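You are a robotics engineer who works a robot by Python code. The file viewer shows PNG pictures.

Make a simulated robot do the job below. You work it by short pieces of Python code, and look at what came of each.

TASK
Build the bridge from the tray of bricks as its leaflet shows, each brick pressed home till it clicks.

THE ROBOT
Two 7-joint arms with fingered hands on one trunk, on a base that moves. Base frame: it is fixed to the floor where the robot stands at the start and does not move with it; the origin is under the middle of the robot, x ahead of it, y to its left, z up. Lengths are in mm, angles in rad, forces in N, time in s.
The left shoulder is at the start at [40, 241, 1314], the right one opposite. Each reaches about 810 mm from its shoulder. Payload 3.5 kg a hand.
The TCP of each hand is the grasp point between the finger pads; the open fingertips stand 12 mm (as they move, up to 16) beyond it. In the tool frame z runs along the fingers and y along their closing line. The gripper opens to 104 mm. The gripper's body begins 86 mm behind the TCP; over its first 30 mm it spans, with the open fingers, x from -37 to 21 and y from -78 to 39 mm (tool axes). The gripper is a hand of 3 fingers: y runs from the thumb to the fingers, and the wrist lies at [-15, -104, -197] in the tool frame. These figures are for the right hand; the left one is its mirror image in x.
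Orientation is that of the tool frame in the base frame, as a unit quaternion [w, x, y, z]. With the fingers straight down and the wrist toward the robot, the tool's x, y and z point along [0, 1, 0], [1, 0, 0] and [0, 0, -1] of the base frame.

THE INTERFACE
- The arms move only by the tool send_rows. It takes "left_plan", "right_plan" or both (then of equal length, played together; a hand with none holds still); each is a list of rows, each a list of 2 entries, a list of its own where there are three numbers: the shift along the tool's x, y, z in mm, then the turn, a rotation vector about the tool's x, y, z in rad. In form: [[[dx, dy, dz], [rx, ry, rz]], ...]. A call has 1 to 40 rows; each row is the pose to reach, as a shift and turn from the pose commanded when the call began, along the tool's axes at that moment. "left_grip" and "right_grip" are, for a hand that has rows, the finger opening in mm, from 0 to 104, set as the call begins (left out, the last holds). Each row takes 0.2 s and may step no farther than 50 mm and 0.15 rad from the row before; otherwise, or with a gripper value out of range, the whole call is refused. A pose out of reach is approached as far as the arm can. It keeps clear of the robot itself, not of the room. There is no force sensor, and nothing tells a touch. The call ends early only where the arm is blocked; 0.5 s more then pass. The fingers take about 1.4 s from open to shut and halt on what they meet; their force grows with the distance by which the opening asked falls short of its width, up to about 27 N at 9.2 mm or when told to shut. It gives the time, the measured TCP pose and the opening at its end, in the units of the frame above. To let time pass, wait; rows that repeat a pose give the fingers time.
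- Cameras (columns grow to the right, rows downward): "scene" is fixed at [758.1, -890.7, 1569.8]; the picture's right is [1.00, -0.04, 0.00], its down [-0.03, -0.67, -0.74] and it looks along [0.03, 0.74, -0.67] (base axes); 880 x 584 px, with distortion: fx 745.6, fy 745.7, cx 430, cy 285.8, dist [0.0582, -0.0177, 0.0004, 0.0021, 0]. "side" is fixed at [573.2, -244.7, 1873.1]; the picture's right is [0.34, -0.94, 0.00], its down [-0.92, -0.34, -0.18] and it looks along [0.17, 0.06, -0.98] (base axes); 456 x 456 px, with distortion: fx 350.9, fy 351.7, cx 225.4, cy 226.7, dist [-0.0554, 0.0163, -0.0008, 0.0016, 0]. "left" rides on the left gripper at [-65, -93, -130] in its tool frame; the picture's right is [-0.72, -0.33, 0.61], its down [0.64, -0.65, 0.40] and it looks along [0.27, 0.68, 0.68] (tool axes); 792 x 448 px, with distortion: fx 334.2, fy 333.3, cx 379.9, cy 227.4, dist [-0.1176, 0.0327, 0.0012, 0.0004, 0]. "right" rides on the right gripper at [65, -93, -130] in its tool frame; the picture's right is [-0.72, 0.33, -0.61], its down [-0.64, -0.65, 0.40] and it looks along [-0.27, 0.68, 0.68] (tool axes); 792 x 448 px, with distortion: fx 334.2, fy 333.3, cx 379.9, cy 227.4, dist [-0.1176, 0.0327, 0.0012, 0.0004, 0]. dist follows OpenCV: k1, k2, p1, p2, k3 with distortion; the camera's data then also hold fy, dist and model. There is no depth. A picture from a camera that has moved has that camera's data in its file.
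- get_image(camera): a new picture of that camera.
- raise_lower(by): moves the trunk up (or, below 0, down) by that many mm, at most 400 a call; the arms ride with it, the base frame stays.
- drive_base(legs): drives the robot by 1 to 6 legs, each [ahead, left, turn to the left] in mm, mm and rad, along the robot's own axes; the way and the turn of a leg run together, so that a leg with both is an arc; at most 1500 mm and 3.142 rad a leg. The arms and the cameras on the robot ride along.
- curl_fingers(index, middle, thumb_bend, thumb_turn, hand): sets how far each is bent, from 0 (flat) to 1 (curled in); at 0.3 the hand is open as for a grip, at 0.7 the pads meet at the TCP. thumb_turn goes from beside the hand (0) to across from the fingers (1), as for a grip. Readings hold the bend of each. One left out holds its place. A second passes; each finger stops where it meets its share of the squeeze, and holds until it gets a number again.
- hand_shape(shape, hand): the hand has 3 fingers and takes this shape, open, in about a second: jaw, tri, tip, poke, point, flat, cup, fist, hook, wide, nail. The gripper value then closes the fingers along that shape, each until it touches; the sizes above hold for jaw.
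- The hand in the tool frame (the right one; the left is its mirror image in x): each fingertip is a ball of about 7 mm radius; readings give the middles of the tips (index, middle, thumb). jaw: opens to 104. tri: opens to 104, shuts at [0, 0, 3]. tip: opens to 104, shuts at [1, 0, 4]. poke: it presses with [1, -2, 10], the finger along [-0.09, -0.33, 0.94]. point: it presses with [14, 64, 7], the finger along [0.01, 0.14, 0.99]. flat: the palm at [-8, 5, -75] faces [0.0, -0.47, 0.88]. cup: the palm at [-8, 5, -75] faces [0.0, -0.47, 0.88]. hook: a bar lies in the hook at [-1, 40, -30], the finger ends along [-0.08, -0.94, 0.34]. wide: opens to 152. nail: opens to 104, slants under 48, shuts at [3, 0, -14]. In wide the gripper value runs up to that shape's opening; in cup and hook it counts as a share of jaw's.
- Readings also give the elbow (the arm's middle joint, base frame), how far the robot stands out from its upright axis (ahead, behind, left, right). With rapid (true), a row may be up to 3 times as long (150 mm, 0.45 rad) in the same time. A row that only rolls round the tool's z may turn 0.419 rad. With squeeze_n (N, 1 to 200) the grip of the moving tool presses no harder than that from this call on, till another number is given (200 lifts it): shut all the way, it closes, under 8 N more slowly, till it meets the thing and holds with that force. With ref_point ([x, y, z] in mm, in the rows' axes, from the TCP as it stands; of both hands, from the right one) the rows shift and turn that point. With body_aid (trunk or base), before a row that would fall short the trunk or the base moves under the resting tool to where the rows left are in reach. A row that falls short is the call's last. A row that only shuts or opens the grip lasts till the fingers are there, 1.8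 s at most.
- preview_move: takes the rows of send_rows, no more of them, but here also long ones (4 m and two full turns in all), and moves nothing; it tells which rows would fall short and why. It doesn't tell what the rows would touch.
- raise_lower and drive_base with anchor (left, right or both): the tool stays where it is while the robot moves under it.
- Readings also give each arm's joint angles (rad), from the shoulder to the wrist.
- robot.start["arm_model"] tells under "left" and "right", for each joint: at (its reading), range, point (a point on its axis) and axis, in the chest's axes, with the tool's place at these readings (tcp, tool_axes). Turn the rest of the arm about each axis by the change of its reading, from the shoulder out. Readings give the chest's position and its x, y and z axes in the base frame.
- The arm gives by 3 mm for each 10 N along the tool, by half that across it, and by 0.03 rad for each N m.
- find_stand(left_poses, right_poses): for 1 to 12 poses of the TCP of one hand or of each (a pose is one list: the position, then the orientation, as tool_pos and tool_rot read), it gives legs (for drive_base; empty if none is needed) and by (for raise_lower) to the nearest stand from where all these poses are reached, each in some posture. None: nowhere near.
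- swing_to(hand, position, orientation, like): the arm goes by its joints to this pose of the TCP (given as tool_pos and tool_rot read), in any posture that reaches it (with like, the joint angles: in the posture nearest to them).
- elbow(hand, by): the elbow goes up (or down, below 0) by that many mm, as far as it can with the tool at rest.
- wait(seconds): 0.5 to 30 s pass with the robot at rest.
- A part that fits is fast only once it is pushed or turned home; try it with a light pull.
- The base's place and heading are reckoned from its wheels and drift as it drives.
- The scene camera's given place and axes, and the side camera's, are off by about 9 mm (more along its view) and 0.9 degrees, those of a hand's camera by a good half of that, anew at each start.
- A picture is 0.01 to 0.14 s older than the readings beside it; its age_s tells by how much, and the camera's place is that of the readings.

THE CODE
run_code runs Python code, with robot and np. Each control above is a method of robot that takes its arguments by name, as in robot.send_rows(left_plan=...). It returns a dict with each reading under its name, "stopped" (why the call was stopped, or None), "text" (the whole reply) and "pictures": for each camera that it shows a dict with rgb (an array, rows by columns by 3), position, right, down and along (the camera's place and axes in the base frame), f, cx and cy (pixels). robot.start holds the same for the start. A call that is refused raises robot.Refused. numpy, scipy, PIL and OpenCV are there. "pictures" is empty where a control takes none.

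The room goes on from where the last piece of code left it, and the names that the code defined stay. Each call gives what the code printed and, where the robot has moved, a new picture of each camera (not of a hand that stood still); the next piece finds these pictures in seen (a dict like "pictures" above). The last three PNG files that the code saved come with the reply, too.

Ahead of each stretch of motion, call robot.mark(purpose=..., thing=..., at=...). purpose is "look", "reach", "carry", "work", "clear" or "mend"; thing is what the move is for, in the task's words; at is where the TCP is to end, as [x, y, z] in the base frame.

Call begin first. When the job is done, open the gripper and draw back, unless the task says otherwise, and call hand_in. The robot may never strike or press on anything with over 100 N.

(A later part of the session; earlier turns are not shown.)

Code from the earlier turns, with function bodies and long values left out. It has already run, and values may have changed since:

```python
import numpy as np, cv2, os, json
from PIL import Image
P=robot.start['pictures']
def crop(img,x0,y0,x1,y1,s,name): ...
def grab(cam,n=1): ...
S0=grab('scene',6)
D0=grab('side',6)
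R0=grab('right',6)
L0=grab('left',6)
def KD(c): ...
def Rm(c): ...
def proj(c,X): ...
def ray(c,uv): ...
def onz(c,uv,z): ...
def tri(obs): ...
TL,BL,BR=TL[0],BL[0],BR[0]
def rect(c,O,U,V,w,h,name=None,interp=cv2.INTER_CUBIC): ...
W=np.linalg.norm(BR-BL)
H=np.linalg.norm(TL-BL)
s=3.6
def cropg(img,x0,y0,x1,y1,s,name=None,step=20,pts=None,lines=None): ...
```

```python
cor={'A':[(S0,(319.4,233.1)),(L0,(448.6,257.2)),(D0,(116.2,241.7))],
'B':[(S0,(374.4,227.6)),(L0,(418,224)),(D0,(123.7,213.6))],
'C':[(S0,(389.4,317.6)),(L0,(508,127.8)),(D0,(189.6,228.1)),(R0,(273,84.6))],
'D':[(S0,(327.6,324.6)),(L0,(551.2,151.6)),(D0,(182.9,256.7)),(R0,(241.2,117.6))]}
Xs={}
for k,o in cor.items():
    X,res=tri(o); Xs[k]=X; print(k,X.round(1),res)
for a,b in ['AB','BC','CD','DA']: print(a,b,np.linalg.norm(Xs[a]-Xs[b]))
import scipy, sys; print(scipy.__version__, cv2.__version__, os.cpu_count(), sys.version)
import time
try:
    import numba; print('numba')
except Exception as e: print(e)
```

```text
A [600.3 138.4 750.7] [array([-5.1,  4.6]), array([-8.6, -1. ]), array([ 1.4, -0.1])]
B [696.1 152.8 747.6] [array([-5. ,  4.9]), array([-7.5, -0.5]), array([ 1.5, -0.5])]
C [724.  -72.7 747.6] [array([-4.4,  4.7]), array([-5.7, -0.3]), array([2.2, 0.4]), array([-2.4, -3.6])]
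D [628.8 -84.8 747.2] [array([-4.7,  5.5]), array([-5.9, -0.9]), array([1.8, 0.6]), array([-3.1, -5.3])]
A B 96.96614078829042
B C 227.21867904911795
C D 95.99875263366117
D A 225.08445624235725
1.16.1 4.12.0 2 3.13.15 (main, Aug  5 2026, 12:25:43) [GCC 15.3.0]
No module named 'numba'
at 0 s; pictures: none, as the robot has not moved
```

```python
src = r'''
import numpy as np, cv2, scipy.sparse as sp
from scipy.spatial.transform import Rotation as Rot
from PIL import Image
G=dict(ro=4.8,ri=3.0,hs=3.6,hb=19.2,hp=6.4,gap=0.1,hole=0.0,lip=3.4)
def mkT(R=np.eye(3),t=(0,0,0)):
    T=np.eye(4);T[:3,:3]=R;T[:3,3]=t;return T
def Rz(a): return Rot.from_rotvec([0,0,a]).as_matrix()
def Tz(x,y,z,a): return mkT(Rz(a),(x,y,z))
def inv(T): return mkT(T[:3,:3].T,-T[:3,:3].T@T[:3,3])
def expT(v): return mkT(Rot.from_rotvec(v[3:6]).as_matrix(),v[:3])
def logT(T): return np.r_[T[:3,3],Rot.from_matrix(T[:3,:3]).as_rotvec()]
def ap(T,X): return np.asarray(X,float)@T[:3,:3].T+T[:3,3]
def yaw(T): return np.arctan2(T[1,0],T[0,0])
def camT(c): return mkT(Rm(c).T,np.array(c['position'],float))
def withT(c,T):
    c=dict(c); c['position']=T[:3,3].copy(); c['right']=T[:3,0].copy(); c['down']=T[:3,1].copy(); c['along']=T[:3,2].copy(); return c
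def hgt(k): return G['hb'] if k[2] in 'bs' else (G['hp'] if k[2]=='p' else G.get('hbase',G['hp']))
def planes(k):
    nx,ny,ty=k; a=nx*8-G['gap']; b=ny*8-G['gap']; h=hgt(k)
    Pl=[((0,0,1),h),((1,0,0),a),((-1,0,0),a),((0,1,0),b),((0,-1,0),b),((0,0,-1),0)]
    if ty=='s':
        n=np.array([h-G['lip'],0,a]);n=n/np.linalg.norm(n); Pl.append((tuple(n),n[2]*h))   # slope falls toward +x
    return Pl
def corners(k,top=None):
    nx,ny,ty=k; a=nx*8-G['gap']; b=ny*8-G['gap']; h=hgt(k) if top is None else top
    return np.array([[x,y,z] for z in (0,h) for x,y in ((-a,-b),(a,-b),(a,b),(-a,b))])
def studs(k):
    nx,ny,ty=k
    return np.array([[(i-(nx-1)/2)*16,(j-(ny-1)/2)*16,hgt(k)+G['hs']] for i in range(1 if ty=='s' else nx) for j in range(ny)])
_rc={}
def rays_cam(c,ss):
    key=(c['f'],c['cx'],ss)
    if key not in _rc:
        h,w=c['rgb'].shape[:2]; K,D=KD(c)
        u,v=np.meshgrid(np.arange(w),np.arange(h))
        n=cv2.undistortPointsIter(np.c_[u.ravel(),v.ravel()].astype(float).reshape(-1,1,2),K,D,None,None,(3,40,1e-10)).reshape(h,w,2).astype(np.float32)
        _rc[key]=cv2.resize(n,(w*ss,h*ss),interpolation=cv2.INTER_LINEAR) if ss>1 else n
    return _rc[key]
def bbox(c,k,T,m=4):
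    X=ap(T,corners(k,hgt(k)+G['hs']))
    E=[(0,1),(1,2),(2,3),(3,0),(4,5),(5,6),(6,7),(7,4)]
    X=np.vstack([X[a]+(X[b]-X[a])*s for a,b in E for s in np.linspace(0,1,8)])
    Y=ap(inv(camT(c)),X); ok=(Y[:,2]>20)&(np.hypot(Y[:,0],Y[:,1])<1.9*Y[:,2])
    if ok.sum()<2: return None
    uv=proj(c,X[ok]); h,w=c['rgb'].shape[:2]
    x0,y0=np.floor(uv.min(0)-m).astype(int); x1,y1=np.ceil(uv.max(0)+m+1).astype(int)
    x0=max(x0,0);y0=max(y0,0);x1=min(x1,w);y1=min(y1,h)
    return (x0,y0,x1,y1) if x1>x0+2 and y1>y0+2 else None
def cast(k,o,d):
    nx,ny,ty=k; h=hgt(k); N=len(d)
    tn=np.full(N,-1e9,np.float32); tf=np.full(N,1e9,np.float32); fa=np.zeros(N,np.int32)
    for i,(n,e) in enumerate(planes(k)):
        n=np.array(n,np.float32); dn=d@n; dn=np.where(np.abs(dn)<1e-7,1e-7,dn); t=(e-o@n)/dn
        m=(dn<0)&(t>tn); tn[m]=t[m]; fa[m]=i
        tf=np.where(dn>0,np.minimum(tf,t),tf)
    hit=(tn<tf)&(tn>0); T=np.where(hit,tn,np.inf).astype(np.float32); L=np.where(hit,fa,-1)
    ro,ri,hs=G['ro'],G['ri'],G['hs']
    dz=np.where(d[:,2]<-1e-4,d[:,2],-1e-4)
    t1=(h+hs-o[2])/dz; t0=(h-o[2])/dz
    q1=o[:2]+d[:,:2]*t1[:,None]; q0=o[:2]+d[:,:2]*t0[:,None]
    A=d[:,0]**2+d[:,1]**2+1e-12
    for q in (q1,q0):
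        ci=np.clip(np.floor(q[:,0]/16+nx/2),0,0 if ty=='s' else nx-1); cj=np.clip(np.floor(q[:,1]/16+ny/2),0,ny-1)
        cc=np.c_[(ci-(nx-1)/2)*16,(cj-(ny-1)/2)*16]
        p=q1-cc; r2=(p**2).sum(1); B=(p*d[:,:2]).sum(1)
        do=B*B-A*(r2-ro*ro); idx=np.nonzero((do>0)&(t1>0))[0]
        p=p[idx];r2=r2[idx];B=B[idx];a=A[idx];dd=d[idx];T1=t1[idx];T0=t0[idx]
        so=(-B-np.sqrt(do[idx]))/a; si=(-B+np.sqrt(np.maximum(B*B-a*(r2-ri*ri),0)))/a
        t=np.full(len(idx),np.inf); l=np.zeros(len(idx),np.int32)
        m=(r2<=ro*ro)&(r2>=ri*ri); t[m]=T1[m]; l[m]=7
        def ab(s):
            w=p+dd[:,:2]*s[:,None]; return (np.floor(np.arctan2(w[:,1],w[:,0])/(2*np.pi)*8).astype(np.int32))%8
        m=(r2>ro*ro)&(so>0)&(T1+so<T0); t[m]=(T1+so)[m]; l[m]=(9+ab(so))[m]
        m=(r2<ri*ri); w=m&(T1+si<T0); t[w]=(T1+si)[w]; l[w]=(17+ab(si))[w]
        w=m&~w; t[w]=T0[w]-1e-3; l[w]=8
        m=t<T[idx]; T[idx[m]]=t[m]; L[idx[m]]=l[m]
    return T,L
def render(c,objs,roi,ss=3):
    x0,y0,x1,y1=roi; n=rays_cam(c,ss)[y0*ss:y1*ss,x0*ss:x1*ss]
    H,W=n.shape[:2]; Z=np.full((H,W),np.inf,np.float32); Lb=np.full((H,W),-1,np.int32); Ob=np.full((H,W),-1,np.int32); Ce=np.zeros((H,W),np.int32)
    Tc=camT(c)
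    for i,(k,T) in enumerate(objs):
        b=bbox(c,k,T,1)
        if b is None: continue
        a0,b0,a1,b1=max(b[0],x0)-x0,max(b[1],y0)-y0,min(b[2],x1)-x0,min(b[3],y1)-y0
        if a1<=a0 or b1<=b0: continue
        sl=(slice(b0*ss,b1*ss),slice(a0*ss,a1*ss)); nn=n[sl]; M=(inv(T)@Tc).astype(np.float32)
        d=nn.reshape(-1,2)@M[:3,:2].T+M[:3,2]
        t,l=cast(k,M[:3,3],d)
        X=M[:3,3]+d*np.where(np.isfinite(t),t,0)[:,None]
        cs=32 if k[2]=='B' else 200
        ce=(np.clip((X[:,0]+k[0]*8)//cs,0,7)*4+np.clip((X[:,1]+k[1]*8)//cs,0,3)).astype(np.int32).reshape(nn.shape[:2])
        t=t.reshape(nn.shape[:2]); l=l.reshape(t.shape); m=t<Z[sl]
        Z[sl][m]=t[m]; Lb[sl][m]=l[m]; Ob[sl][m]=i; Ce[sl][m]=ce[m]
    return Z,Lb,Ob,Ce
def lin(c,grp,others,mask=None,psf=0.75,ss=3,band=2,dbg=False,fixed_roi=None):
    """grp: (Tg,[(kind,T in group)]); returns H,g for a twist in the group's frame"""
    Tg,parts=grp; objs=[(k,Tg@T) for k,T in parts]; ng=len(objs)
    bs=[b for b in (bbox(c,k,T,6) for k,T in objs) if b]
    if not bs: return None
    bs=np.array(bs); roi=(bs[:,0].min(),bs[:,1].min(),bs[:,2].max(),bs[:,3].max()); x0,y0,x1,y1=roi; h,w=y1-y0,x1-x0
    Z,Lb,Ob,Ce=render(c,objs+list(others),roi,ss)
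    I=c['rgb'][y0:y1,x0:x1].astype(np.float32)
    tl=np.where(Ob>=0,Ob*32+Lb,-1)
    ing=(Ob>=0)&(Ob<ng)
    e=np.zeros(tl.shape,bool); e[:,1:]|=tl[:,1:]!=tl[:,:-1]; e[1:]|=tl[1:]!=tl[:-1]
    Zs=np.where(np.isfinite(Z),Z,1e5).astype(np.float32); k3=np.ones((3,3),np.uint8)
    zg=cv2.erode(np.where(ing,Zs,1e5).astype(np.float32),k3); zo=cv2.erode(np.where(ing,1e5,Zs).astype(np.float32),k3)
    own=e&(zg<1e5)&(zg<=zo+2.5); foreign=e&(zo<1e5)&(zo<zg-2.5)&(zg<1e5)
    dn=lambda a:a.reshape(h,ss,w,ss).any((1,3)).astype(np.uint8)
    ke=cv2.getStructuringElement(cv2.MORPH_ELLIPSE,(2*band+1,2*band+1))
    use=(cv2.dilate(dn(own),ke)>0)&~(cv2.dilate(dn(foreign),k3)>0)
    if mask is not None: use&=~mask[y0:y1,x0:x1]
    use[:2]=0;use[-2:]=0;use[:,:2]=0;use[:,-2:]=0
    if use.sum()<30: return None
    yy,xx=np.mgrid[0:h*ss,0:w*ss]; cell=((yy//ss+y0)//12)*100+(xx//ss+x0)//12
    lab=np.where(Ob>=0,10000+(Ob*32+Lb)*32+Ce,cell)
    ul,li=np.unique(lab,return_inverse=True); li=li.ravel()
    pix=((yy//ss)*w+xx//ss).ravel()
    A=sp.csr_matrix((np.full(len(li),1/ss**2,np.float32),(pix,li)),shape=(h*w,len(ul)))
    g1=np.exp(-0.5*(np.arange(-2,3)/psf)**2); g1/=g1.sum()
    def B1(n):
        B=sp.diags(g1,range(-2,3),shape=(n,n)).tocsr(); return sp.diags(1/np.asarray(B.sum(1)).ravel())@B
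    A=sp.kron(B1(h),sp.eye(w),'csr')@(sp.kron(sp.eye(h),B1(w),'csr')@A)
    ui=np.nonzero(use.ravel())[0]; Au=A[ui]; Iu=I.reshape(-1,3)[ui]
    cnt=np.asarray(A.sum(0)).ravel(); c0=(A.T@I.reshape(-1,3))/cnt[:,None]
    wt=np.ones(len(ui)); lam=0.05
    for it in range(3):
        Aw=Au.multiply(wt[:,None]).tocsr(); Nn=(Aw.T@Au+lam*sp.eye(len(ul))).tocsc(); lu=sp.linalg.splu(Nn)
        col=lu.solve(Aw.T@Iu+lam*c0); r=Iu-Au@col; rn=np.sqrt((r**2).mean(1))
        s=max(np.median(rn)*1.5,3.0)
        if it<2: wt=1/(1+(rn/(2.5*s))**2)
    M=(A@col).reshape(h,w,3).astype(np.float32)
    gx=np.gradient(M,axis=1).reshape(-1,3)[ui]; gy=np.gradient(M,axis=0).reshape(-1,3)[ui]
    zp=np.where(ing,Zs,1e5).reshape(h,ss,w,ss).min((1,3)).astype(np.float32)
    zz=cv2.erode(zp,k3); zz=np.where(zz<1e5,zz,cv2.erode(zp,np.ones((9,9),np.uint8))).ravel()[ui]
    zz=np.where(zz<1e5,zz,np.median(zz))
    n1=rays_cam(c,1)[y0:y1,x0:x1].reshape(-1,2)[ui]
    Xw=ap(camT(c),np.c_[n1*zz[:,None],zz]); Xg=ap(inv(Tg),Xw); u0=proj(c,Xw)
    J=np.zeros((len(ui),3,6))
    for j in range(6):
        v=np.zeros(6); v[j]=1e-2 if j<3 else 1e-4
        fl=(proj(c,ap(Tg@expT(v),Xg))-u0)/v[j]
        J[:,:,j]=-(gx*fl[:,:1]+gy*fl[:,1:])
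    Jf=J.reshape(len(ui),18); Jf=Jf-Au@lu.solve(Aw.T@Jf); J=Jf.reshape(-1,3,6)
    Jw=J*wt[:,None,None]
    Hh=np.einsum('ncj,nck->jk',Jw,J)/s**2/12; gg=np.einsum('ncj,nc->j',Jw,r)/s**2/12
    out=dict(H=Hh,g=gg,s=s,n=len(ui),cost=float(np.log1p((rn/15)**2).mean()),T=inv(camT(c))@Tg)
    if dbg: out.update(M=M,I=I,use=use,roi=roi)
    return out
def fit(views,grp,others,prior=(3,3,3,.05,.05,.05),iters=6,verbose=False,**kw):
    """views: list of (cam,mask). Returns new Tg, list of last linearisations"""
    Tg,parts=grp; T0=Tg.copy(); Pi=np.diag(1/np.array(prior,float)**2)
    for it in range(iters):
        Ls=[lin(c,(Tg,parts),others,m,**kw) for c,m in views]
        H=Pi+sum(l['H'] for l in Ls if l); g=sum(l['g'] for l in Ls if l)-Pi@logT(inv(T0)@Tg)
        v=np.linalg.solve(H,g); Tg=Tg@expT(v)
        if verbose: print(it,v.round(3),[(round(l['s'],1),l['n'],round(l['cost'],3)) for l in Ls if l])
        if np.abs(v[:3]).max()<0.02 and np.abs(v[3:]).max()<0.0006: break
    return Tg,Ls,np.linalg.inv(H)
def overlay(c,objs,roi,s=4,name=None,color=(0,255,0),alpha=0.55):
    x0,y0,x1,y1=[int(v) for v in roi]; h,w=c['rgb'].shape[:2]; x0=max(x0,0);y0=max(y0,0);x1=min(x1,w);y1=min(y1,h)
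    Z,Lb,Ob,Ce=render(c,objs,(x0,y0,x1,y1),s)
    Lb=np.where(Lb>=17,17,np.where(Lb>=9,9,Lb)); Lb=np.where(Lb==8,17,Lb); tl=np.where(Ob>=0,Ob*32+Lb,-1)
    e=np.zeros(tl.shape,bool); e[:,1:]|=tl[:,1:]!=tl[:,:-1]; e[1:]|=tl[1:]!=tl[:-1]
    im=cv2.resize(c['rgb'][y0:y1,x0:x1],None,fx=s,fy=s,interpolation=cv2.INTER_CUBIC).astype(np.float32)
    im[e]=im[e]*(1-alpha)+np.array(color)*alpha; im=im.astype(np.uint8)
    if name: Image.fromarray(im).save(name)
    return im
import scipy.sparse.linalg
'''
open('vis.py','w').write(src); exec(src)
KB=(14,6,'B')
# plate frame: x along the length (toward +y base), y = across (toward -x base)
ctr=np.mean(list(Xs.values()),0); dd=(Xs['A']+Xs['B']-Xs['C']-Xs['D']); ya=np.arctan2(dd[1],dd[0]); print(ctr,ya)
TP0=Tz(ctr[0],ctr[1],ctr[2]-6.4,ya)
from scipy.optimize import least_squares
pc={'A':(112,48,6.4),'B':(112,-48,6.4),'C':(-112,-48,6.4),'D':(-112,48,6.4)}
def initcam(c):
    ob=[(ap(TP0,pc[k]),uv) for k,o in cor.items() for cc,uv in o if cc is c]
    def f(v):
        c2=withT(c,camT(c)@expT(v))
        return np.r_[np.concatenate([(proj(c2,X)[0]-uv)/0.4 for X,uv in ob]),v[:3]/7,v[3:]/0.01]
    r=least_squares(f,np.zeros(6)); print(r.x.round(3),r.fun.round(1)); return withT(c,camT(c)@expT(r.x))
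Sa,La,Ra,Da=[initcam(c) for c in (S0,L0,R0,D0)]
t=time.time()
for nm,c in (('a',Sa),('b',La),('c',Ra)):
    Tg,Ls,C=fit([(c,None)],(TP0,[(KB,np.eye(4))]),[],prior=(5,5,5,.02,.02,.02),iters=8,verbose=True,dbg=True)
    l=Ls[0]; print(np.sqrt(np.diag(C)).round(4),time.time()-t)
    im=overlay(c,[(KB,Tg)],l['roi'],5)
    M=cv2.resize(np.clip(l['M'],0,255).astype(np.uint8),None,fx=5,fy=5,interpolation=cv2.INTER_CUBIC)
    Image.fromarray(np.hstack([im,M])).save(nm+'.png')
```

```text
[662.28838476  33.43414312 748.28772941] 1.6959778732350983
[-2.179e+00 -5.737e+00  5.310e+00 -1.000e-02 -5.000e-03 -6.000e-03] [ 0.3  0.4 -0.3  0.6  0.7 -0.7 -0.7 -0.3 -0.3 -0.8  0.8 -1.  -0.5 -0.6]
[-9.327e+00 -2.695e+00 -1.512e+00 -0.000e+00 -5.000e-03  9.000e-03] [-0.8  0.7  0.5 -0.9 -0.2  1.1  0.4 -0.9 -1.3 -0.4 -0.2 -0.  -0.5  0.9]
[-4.690e+00 -9.531e+00  2.070e-01 -5.000e-03 -4.000e-03  7.000e-03] [ 0.2  0.9 -0.3 -0.9 -0.7 -1.4  0.  -0.5 -0.4  0.7]
[ 1.327e+00  3.570e-01 -8.040e-01 -1.000e-03  4.000e-03  8.000e-03] [-0.3  0.1  0.4 -0.2  0.3 -0.1 -0.4  0.3  0.2  0.1 -0.1 -0.1  0.4  0.8]
0 [-1.766e+00  4.450e-01  3.184e+00  1.000e-03  4.000e-03  3.000e-03] [(np.float64(10.1), 6343, 0.359)]
1 [-0.843  0.072  0.574 -0.005 -0.002  0.001] [(np.float64(7.6), 6363, 0.223)]
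2 [-0.322  0.034  0.372  0.002  0.001 -0.   ] [(np.float64(7.6), 6391, 0.214)]
3 [ 0.052 -0.015 -0.088 -0.001 -0.    -0.   ] [(np.float64(7.6), 6387, 0.215)]
4 [ 0.042 -0.002 -0.012  0.    -0.    -0.   ] [(np.float64(7.5), 6388, 0.214)]
5 [ 0.07   0.001 -0.073 -0.    -0.     0.   ] [(np.float64(7.6), 6387, 0.214)]
6 [-0.008 -0.     0.01   0.     0.    -0.   ] [(np.float64(7.6), 6387, 0.214)]
[1.0809e+00 6.1500e-02 9.4860e-01 2.0000e-03 1.4000e-03 7.0000e-04] 1.2439842224121094
0 [ 0.423  1.296  2.902 -0.011 -0.007  0.005] [(np.float64(12.6), 7767, 0.505)]
1 [ 0.15   0.905  0.919  0.008 -0.002  0.001] [(np.float64(10.6), 7881, 0.399)]
2 [ 0.01   0.088  0.2   -0.001 -0.001  0.   ] [(np.float64(10.5), 7885, 0.392)]
3 [ 0.006 -0.007 -0.022  0.    -0.     0.   ] [(np.float64(10.5), 7892, 0.39)]
4 [ 0.004  0.016  0.02   0.    -0.     0.   ] [(np.float64(10.5), 7890, 0.39)]
[0.0618 0.2314 0.2815 0.0016 0.0019 0.0013] 3.3763113021850586
0 [-1.458e+00  3.567e+00  3.337e+00 -5.000e-03  6.000e-03  1.000e-03] [(np.float64(11.2), 9585, 0.474)]
1 [ 0.028  0.42   0.292  0.002 -0.002  0.003] [(np.float64(9.1), 9742, 0.331)]
2 [-0.087  0.27   0.225  0.001  0.     0.   ] [(np.float64(8.9), 9729, 0.32)]
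3 [-0.018  0.07   0.067  0.    -0.     0.   ] [(np.float64(8.8), 9724, 0.319)]
4 [-0.013  0.036  0.027  0.     0.    -0.   ] [(np.float64(8.8), 9724, 0.32)]
5 [-0.003  0.016  0.016 -0.     0.    -0.   ] [(np.float64(8.8), 9725, 0.32)]
[0.0995 0.1911 0.1677 0.0008 0.0009 0.0009] 5.805699825286865
at 0 s; pictures: a.png, b.png
```

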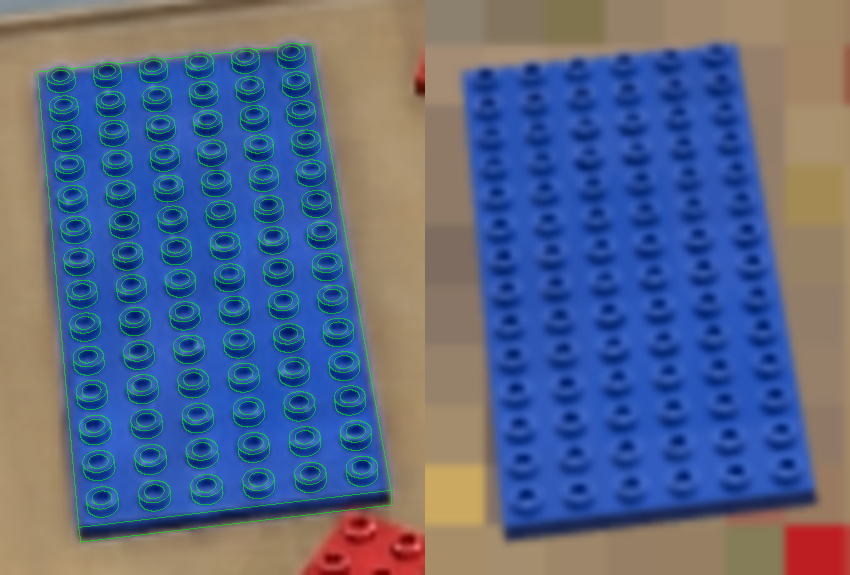

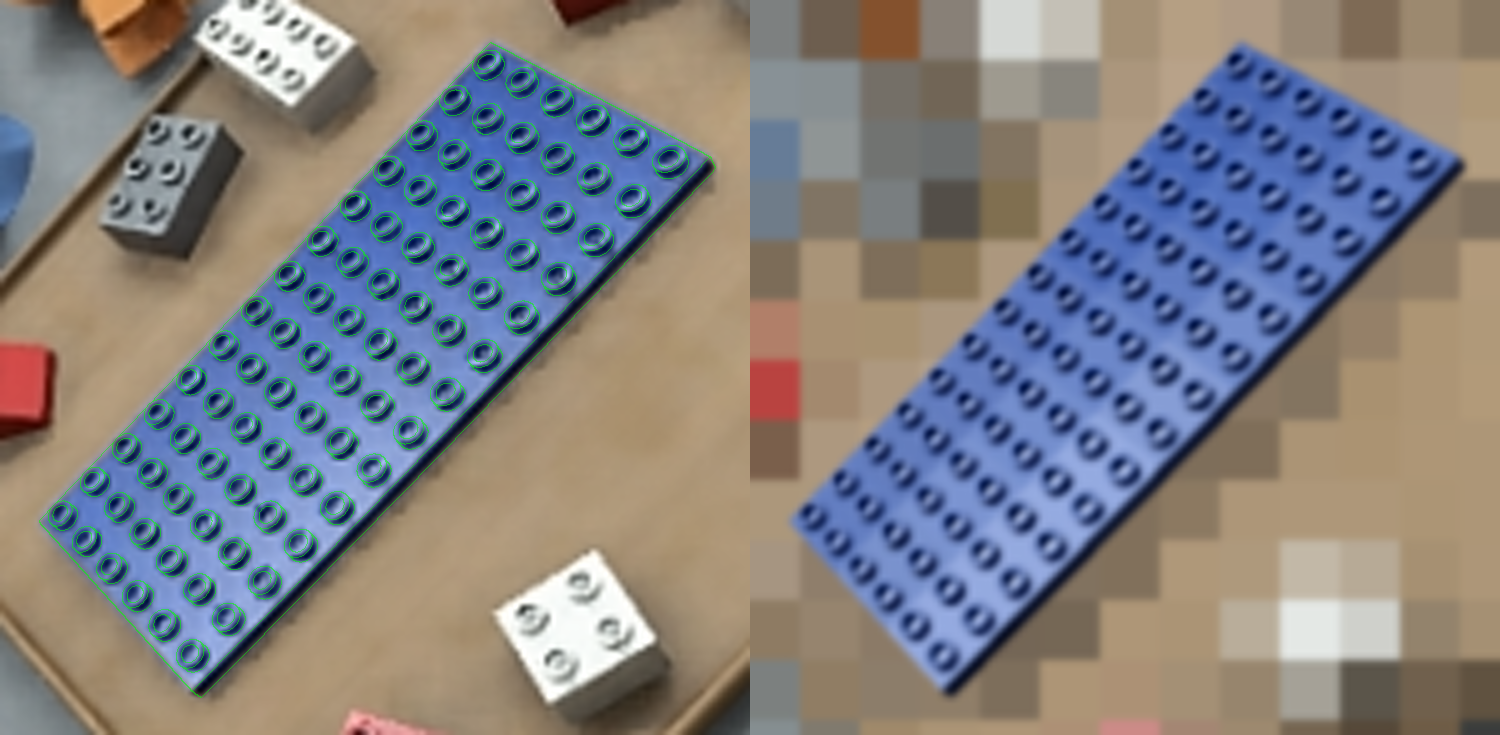

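```python
cams={}
for nm,c in (('S',Sa),('L',La),('R',Ra),('D',Da)):
    Tg,Ls,C=fit([(c,None)],(TP0,[(KB,np.eye(4))]),[],prior=(5,5,5,.004,.004,.02),iters=8)
    cams[nm]=withT(c,TP0@inv(Tg)@camT(c))
st={
'R1':((3,2,'b'),[(140,178),(173,163),(157,196),(190,184),(174,215),(208,203)]),
'W1':((2,2,'b'),[(150,289),(187,290),(141,313),(179,315)]),
'S1':((2,2,'s'),[(703,130),(736,138)]),
'G1':((3,2,'b'),[(727,268),(759,256),(745,291),(779,280),(765,315),(799,300)]),
'V4':((4,2,'b'),[(734,379),(774,376),(813,372),(854,369),(737,406),(779,403),(818,400),(859,397)]),
'Y1':((2,2,'b'),[(806,506),(846,498),(818,537),(859,527)]),
'R2':((3,2,'b'),[(616,537),(654,550),(595,566),(633,580),(573,594),(612,607)]),
'W2':((2,2,'b'),[(451,607),(495,604),(448,640),(493,638)]),
'G2':((3,2,'b'),[(497,736),(543,739),(488,771),(535,773),(480,806),(527,810)]),
'Y2':((2,2,'b'),[(619,731),(665,724),(624,765),(671,759)]),
'K1':((4,2,'p'),[(779,707),(746,733),(810,734),(777,758),(841,759),(808,783),(873,785),(840,809)]),
'W3':((2,2,'b'),[(958,855),(1005,860),(951,894),(1000,899)]),
'V1':((3,2,'b'),[(775,944),(823,942),(873,940),(776,986),(826,984),(876,982)]),
'G3':((2,2,'b'),[(987,1013),(1035,1007),(998,1056),(1047,1049)]),
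'K2':((4,2,'p'),[(541,1012),(590,1002),(640,994),(689,986),(548,1052),(598,1044),(647,1035),(697,1026)]),
'W4':((2,2,'b'),[(605,1092),(656,1087),(608,1136),(660,1130)]),
'W5':((2,2,'b'),[(368,912),(417,914),(358,953),(407,955)]),
'V2':((3,2,'b'),[(327,1047),(377,1038),(428,1030),(331,1089),(382,1080),(433,1072)]),
'Y3':((2,2,'b'),[(161,960),(202,978),(132,996),(174,1015)]),
'S2':((2,2,'s'),[(213,1106),(237,1144)])}
kind={n:v[0] for n,v in st.items()}; kind['P']=KB
zt=TP0[2,3]; pose={'P':TP0.copy()}
for n,(k,pp) in st.items():
    uv=(np.array(pp)+0.5)/4-0.5+[230,190]
    X=onz(cams['S'],uv,zt+hgt(k)+G['hs'])[:,:2]; sm=studs(k)[:,:2]
    best=None
    for a in np.radians(np.arange(0,360,0.5)):
        q=sm@Rz(a)[:2,:2].T; t=X.mean(0)-q.mean(0)
        if k[2]=='s' and np.cos(a)>0: continue
        e=np.linalg.norm(X[:,None]-(q+t)[None],axis=2).min(1).mean()
        if best is None or e<best[0]-1e-6: best=(e,a,t)
    pose[n]=Tz(*best[2],zt,best[1]); print(n,best[2].round(1),round(np.degrees(best[1])),round(best[0],2))
allobj=lambda ex=():[(kind[n],pose[n]) for n in pose if n not in ex]
overlay(cams['S'],allobj(),(240,200,520,510),4,'a.png')
overlay(cams['L'],allobj(),(390,0,792,320),4,'b.png')
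overlay(cams['R'],allobj(),(0,0,440,290),4,'c.png');
```

```text
R1 [527.2 109.6] 123 0.63
W1 [531.6  37.6] 84 0.58
S1 [755.6 131. ] 246 0.27
G1 [774.3  38.1] 118 0.62
V4 [785.8 -24.1] 4 0.28
Y1 [796.7 -95.9] 15 0.28
R2 [ 714.9 -121.1] 62 0.37
W2 [ 663.5 -144. ] 0 0.34
G2 [ 680.2 -214.8] 82 0.35
Y2 [ 726.2 -204.3] 7 0.25
K1 [ 783.5 -202. ] 131 0.27
W3 [ 837.5 -266.1] 79 0.28
V1 [ 784.6 -298.8] 0 0.32
G3 [ 844.5 -327.4] 7 0.21
K2 [ 717.2 -308.7] 10 0.36
W4 [ 722.2 -352.2] 4 0.15
W5 [ 641.8 -281.2] 83 0.29
V2 [ 642.4 -329.8] 9 0.12
Y3 [ 572.2 -299.3] 62 0.2
S2 [ 589.4 -356. ] 212 0.27
at 0 s; pictures: a.png, b.png, c.png
```

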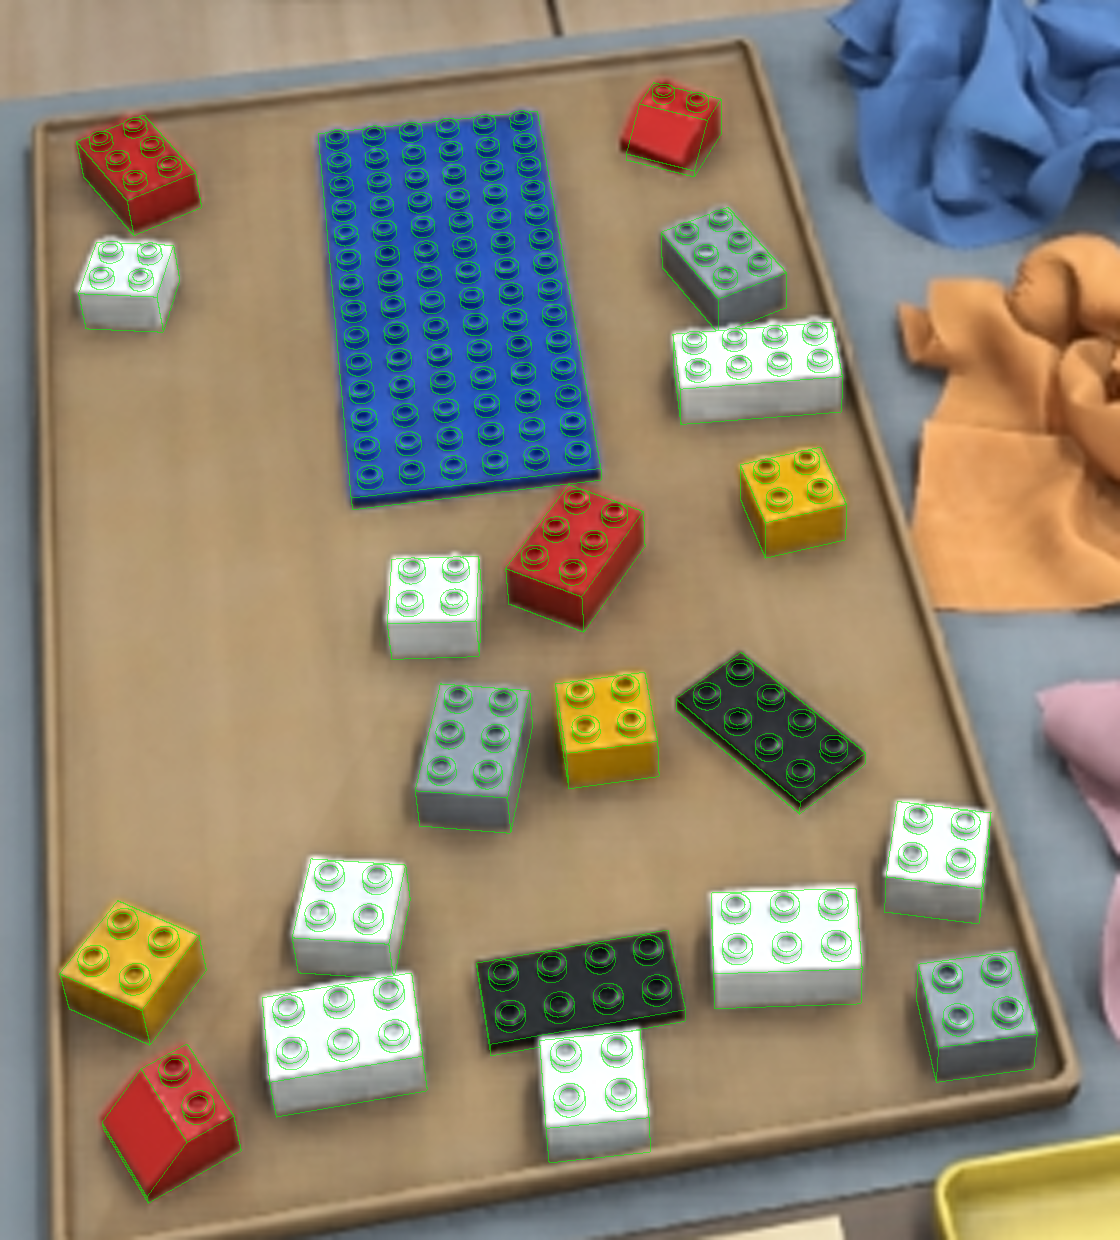

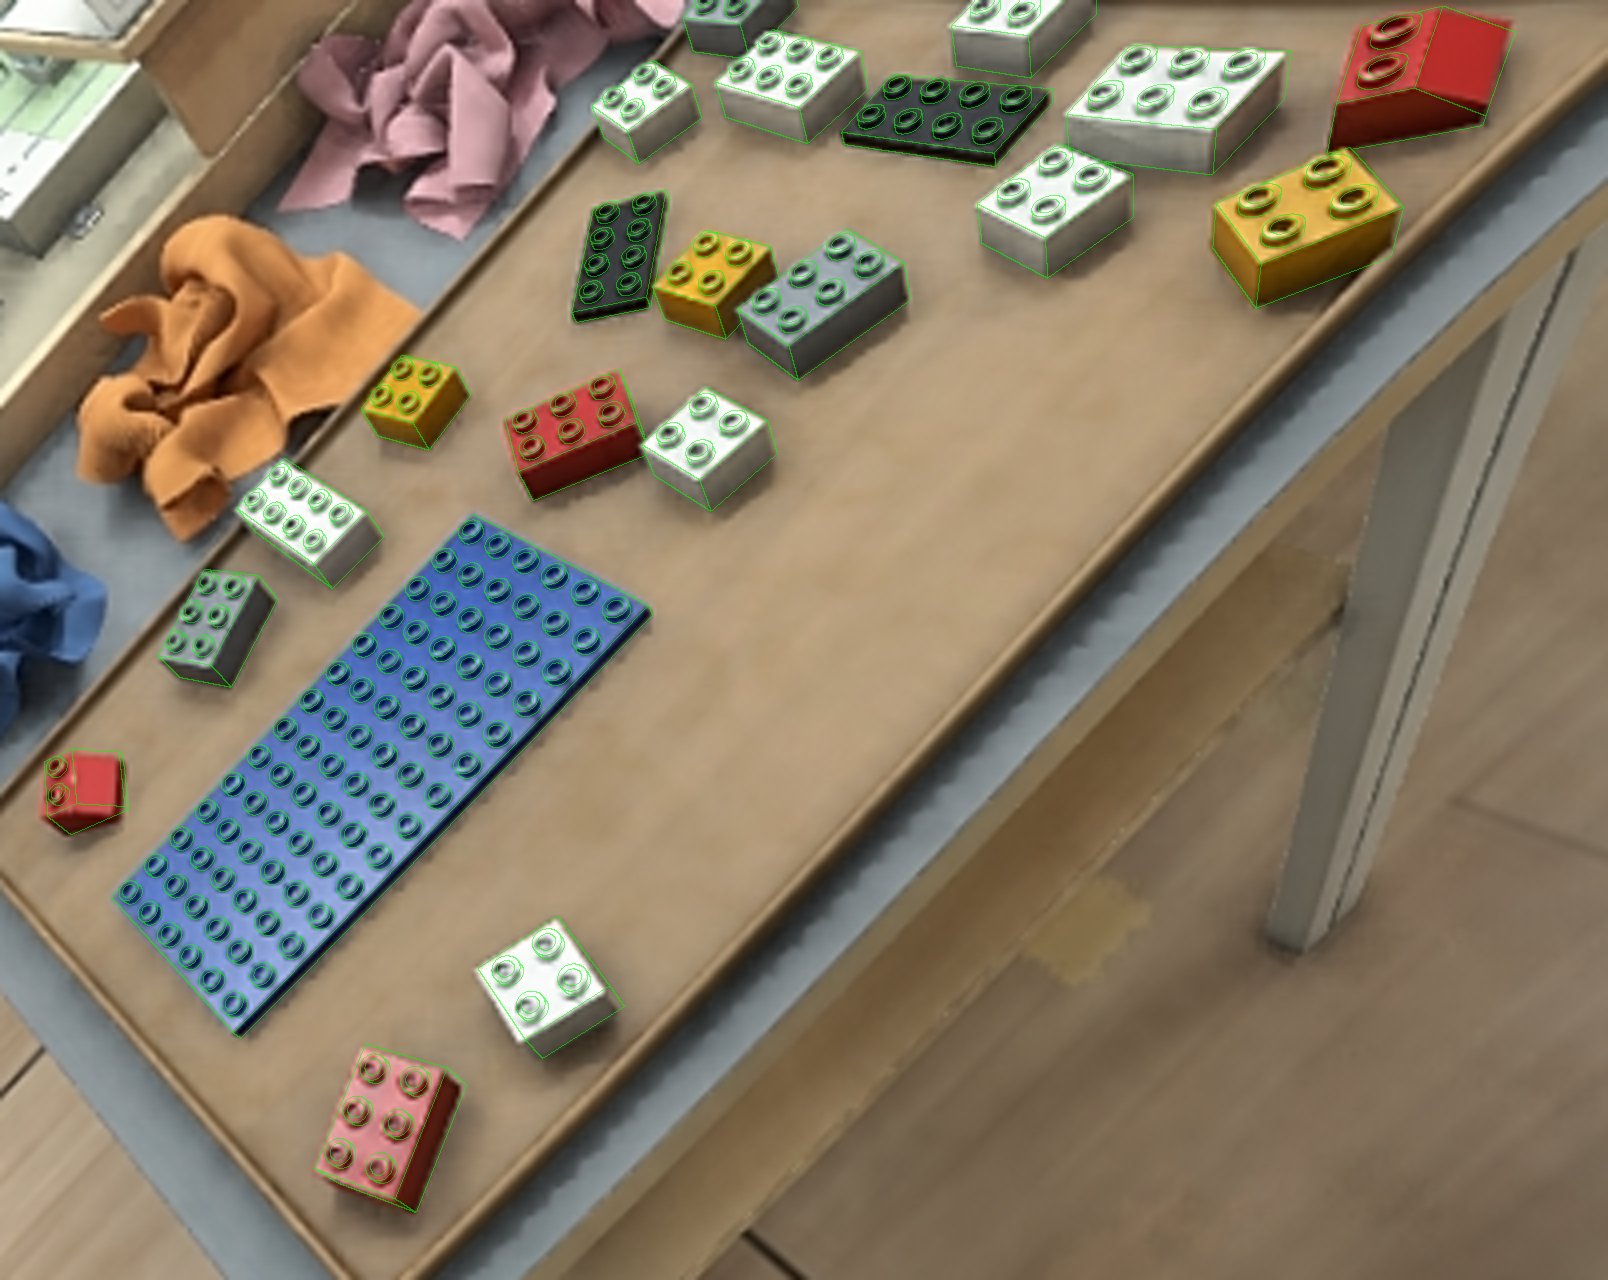

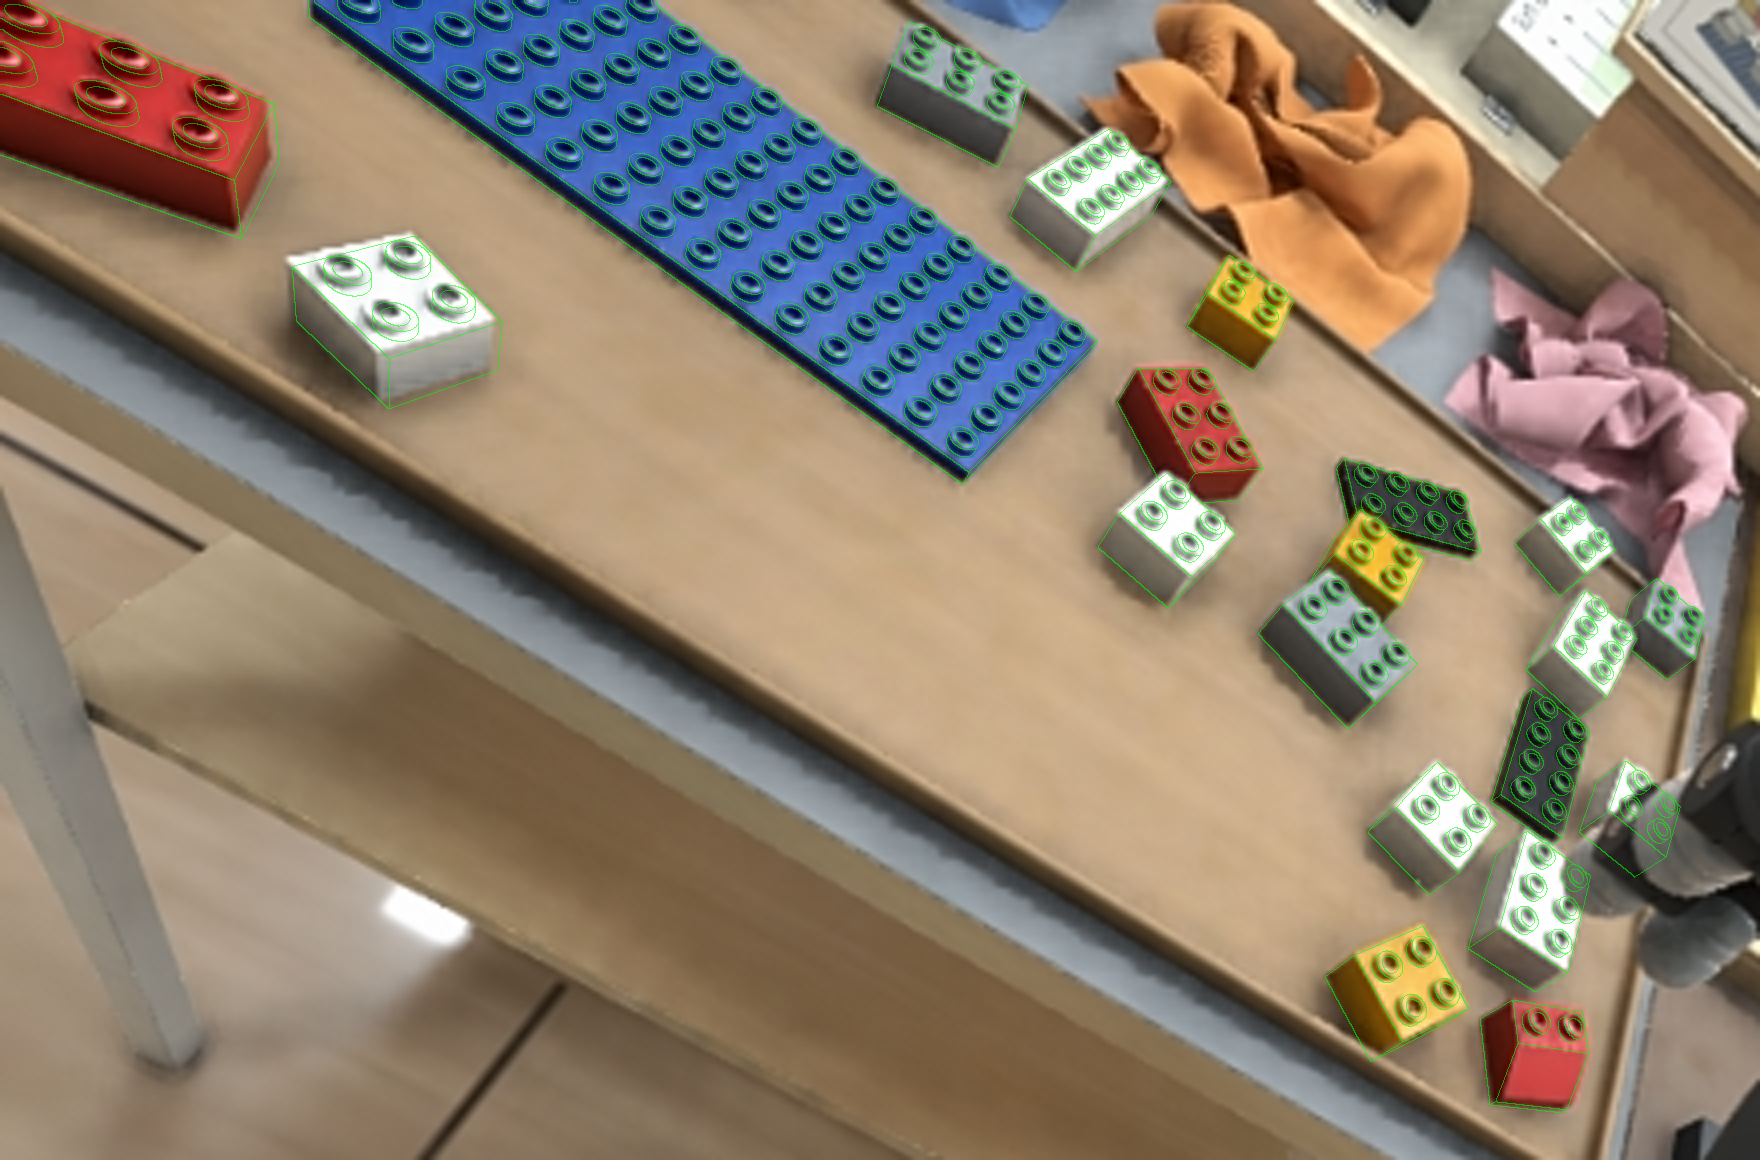

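```python
def sq(l):
    w,V=np.linalg.eigh(l['H']); w=np.maximum(w,1e-6)
    return (V*np.sqrt(w)).T,(V/np.sqrt(w)).T@l['g']
def mres(l,Tco):
    if 'sq' not in l: l['sq']=sq(l)
    A,b=l['sq']; return A@logT(inv(l['T'])@Tco)-b
I4=np.eye(4)
mR=np.zeros((448,792),bool); cv2.fillPoly(mR.view(np.uint8),[np.array([(388,215),(410,190),(490,145),(792,145),(792,448),(300,448),(305,400),(410,320),(425,255),(405,245)])],1)
masks={'R':mR,'L':None,'S':None,'D':None}
names=[n for n in pose if n!='P']
def ba0():
    ms=[]
    for cn,c in cams.items():
        for n in pose:
            l=lin(c,(pose[n],[(kind[n],I4)]),allobj([n]),masks[cn])
            if l: ms.append((cn,n,l))
    cn_=list(cams)
    def unp(x):
        Tc={cn:camT(cams[cn])@expT(x[6*i:6*i+6]) for i,cn in enumerate(cn_)}
        To={n:pose[n]@Tz(x[24+3*i],x[25+3*i],0,x[26+3*i]) for i,n in enumerate(names)}; To['P']=pose['P']@Tz(0,0,x[-1],0)
        return Tc,To
    def f(x):
        Tc,To=unp(x); return np.concatenate([mres(l,inv(Tc[cn])@To[n]) for cn,n,l in ms]+[x[-1:]/1.0,[x[24::3][:20].sum()*0]])
    r=least_squares(f,np.zeros(24+60+1),x_scale='jac',max_nfev=4)
    Tc,To=unp(r.x)
    for cn in cams: cams[cn]=withT(cams[cn],Tc[cn])
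    pose.update(To); print('cost',r.cost,np.abs(r.x[24:]).max().round(2),r.x[-1].round(2),np.mean([l['cost'] for _,_,l in ms]))
t=time.time()
for i in range(4): ba0()
print(time.time()-t, pose['P'][2,3]-zt)
def totcost():
    cs=[]
    for cn,n in (('R','W1'),('R','R1'),('L','Y3'),('L','R1'),('L','V2'),('S','Y3'),('S','G3'),('S','Y2'),('L','S2'),('R','Y3'),('S','G2')):
        Tg,Ls,C=fit([(cams[cn],masks[cn])],(pose[n],[(kind[n],I4)]),allobj([n]),prior=(1,1,1,.005,.005,.02),iters=3)
        cs.append(Ls[0]['cost'])
    return np.mean(cs)
for key,vals in (('hs',(3.0,3.4,3.8,4.2)),('ro',(4.4,4.6,4.8,5.0)),('ri',(2.6,2.9,3.2,3.5)),('hb',(18.8,19.2,19.6))):
    o=G[key]; rr=[]
    for v in vals: G[key]=v; rr.append(round(totcost(),4))
    G[key]=o; print(key,vals,rr)
```

```text
cost 917.9222044283157 0.2 -0.0 0.5279270364874249
cost 777.5994127512554 0.24 -0.0 0.5066434819178216
cost 653.2938973446753 0.3 -0.01 0.4894149736295059
cost 561.401149279705 0.33 -0.01 0.4742734026724454
49.24063491821289 -0.020419082300691116
hs (3.0, 3.4, 3.8, 4.2) [np.float64(0.4403), np.float64(0.4281), np.float64(0.4182), np.float64(0.4197)]
ro (4.4, 4.6, 4.8, 5.0) [np.float64(0.4225), np.float64(0.4177), np.float64(0.424), np.float64(0.4368)]
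ri (2.6, 2.9, 3.2, 3.5) [np.float64(0.4348), np.float64(0.4252), np.float64(0.4247), np.float64(0.438)]
hb (18.8, 19.2, 19.6) [np.float64(0.424), np.float64(0.424), np.float64(0.4238)]
at 0 s; pictures: none, as the robot has not moved
```

```python
G.update(ro=4.65,ri=3.05,hs=3.9)
def gn(f,x0,iters=3,eps=1e-5):
    x=np.array(x0,float)
    for it in range(iters):
        r=f(x); J=np.stack([(f(x+np.eye(len(x))[i]*eps)-r)/eps for i in range(len(x))],1)
        Hh=J.T@J+1e-9*np.eye(len(x)); dx=-np.linalg.solve(Hh,J.T@r); x=x+dx
        if np.abs(dx).max()<1e-4: break
    return x,f(x),np.linalg.inv(Hh)
def ba0():
    ms=[]
    for cn,c in cams.items():
        for n in pose:
            l=lin(c,(pose[n],[(kind[n],I4)]),allobj([n]),masks[cn])
            if l: ms.append((cn,n,l))
    cn_=list(cams)
    def unp(x):
        Tc={cn:camT(cams[cn])@expT(x[6*i:6*i+6]) for i,cn in enumerate(cn_)}
        To={n:pose[n]@Tz(x[24+3*i],x[25+3*i],0,x[26+3*i]) for i,n in enumerate(names)}; To['P']=pose['P']@Tz(0,0,x[-1],0)
        return Tc,To
    def f(x):
        Tc,To=unp(x); return np.concatenate([mres(l,inv(Tc[cn])@To[n]) for cn,n,l in ms])
    x,r,C=gn(f,np.zeros(85),1)
    Tc,To=unp(x)
    for cn in cams: cams[cn]=withT(cams[cn],Tc[cn])
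    pose.update(To); print('cost',(r**2).sum().round(),np.abs(x[24:]).max().round(2),x[-1].round(2),np.mean([l['cost'] for _,_,l in ms]))
for i in range(5): ba0()
print(pose['P'][2,3]-zt)
for n in pose: print(n,pose[n][:3,3].round(1),np.degrees(yaw(pose[n])).round(1))
for cn,c0 in (('S',S0),('L',L0),('R',R0),('D',D0)): print(cn,logT(inv(camT(c0))@camT(cams[cn])).round(4))
top=rect(cams['S'],np.array([950,220,zt+5]),np.array([0,-0.5,0]),np.array([-0.5,0,0]),1300,1060)
for n in pose:
    q=ap(pose[n],corners(kind[n]))[:4]; p=np.c_[(220-q[:,1])*2,(950-q[:,0])*2].astype(np.int32)
    cv2.polylines(top,[p],True,(0,255,0),1); cv2.putText(top,n,tuple(int(v) for v in p.mean(0)-[10,-5]),0,0.6,(255,0,255),2)
Image.fromarray(top).save('a.png')
```

```text
cost 499.0 1.37 0.07 0.46050980644208833
cost 472.0 0.39 0.07 0.43268929844493265
cost 468.0 0.16 -0.04 0.42946866532138567
cost 474.0 0.04 0.02 0.42969519243352555
cost 474.0 0.03 -0.01 0.42940145776631705
0.09496965407402058
P [662.3  33.4 742. ] 97.2
R1 [526.9 111.2 741.9] 124.0
W1 [531.2  39.4 741.9] 81.7
S1 [754.5 134.2 741.9] -122.5
G1 [773.8  39.2 741.9] 118.1
V4 [785.8 -23.  741.9] 4.7
Y1 [796.3 -95.8 741.9] 15.1
R2 [ 714.7 -120.4  741.9] 62.2
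W2 [ 663.5 -143.2  741.9] -0.4
G2 [ 680.5 -214.1  741.9] 82.1
Y2 [ 726.1 -204.2  741.9] 6.8
K1 [ 783.6 -201.   741.9] 131.4
W3 [ 837.3 -265.6  741.9] 79.1
V1 [ 784.8 -298.2  741.9] 1.1
G3 [ 844.7 -327.1  741.9] 7.7
K2 [ 717.3 -308.4  741.9] 9.2
W4 [ 722.5 -351.2  741.9] 4.7
W5 [ 641.9 -280.5  741.9] 83.5
V2 [ 642.8 -328.8  741.9] 8.9
Y3 [ 572.5 -298.8  741.9] 62.2
S2 [ 589.8 -355.7  741.9] -145.3
S [-6.07500e-01  1.36180e+00  1.14943e+01 -5.90000e-03 -6.40000e-03
 -7.00000e-04]
L [-1.19555e+01  6.86900e-01  4.18100e+00  5.80000e-03  3.00000e-03
  6.70000e-03]
R [-7.63440e+00 -1.13382e+01  5.25600e+00 -6.60000e-03 -5.60000e-03
  1.24000e-02]
D [-5.9687 -6.9447  1.0877 -0.008   0.0105  0.0095]
at 0 s; pictures: a.png
```

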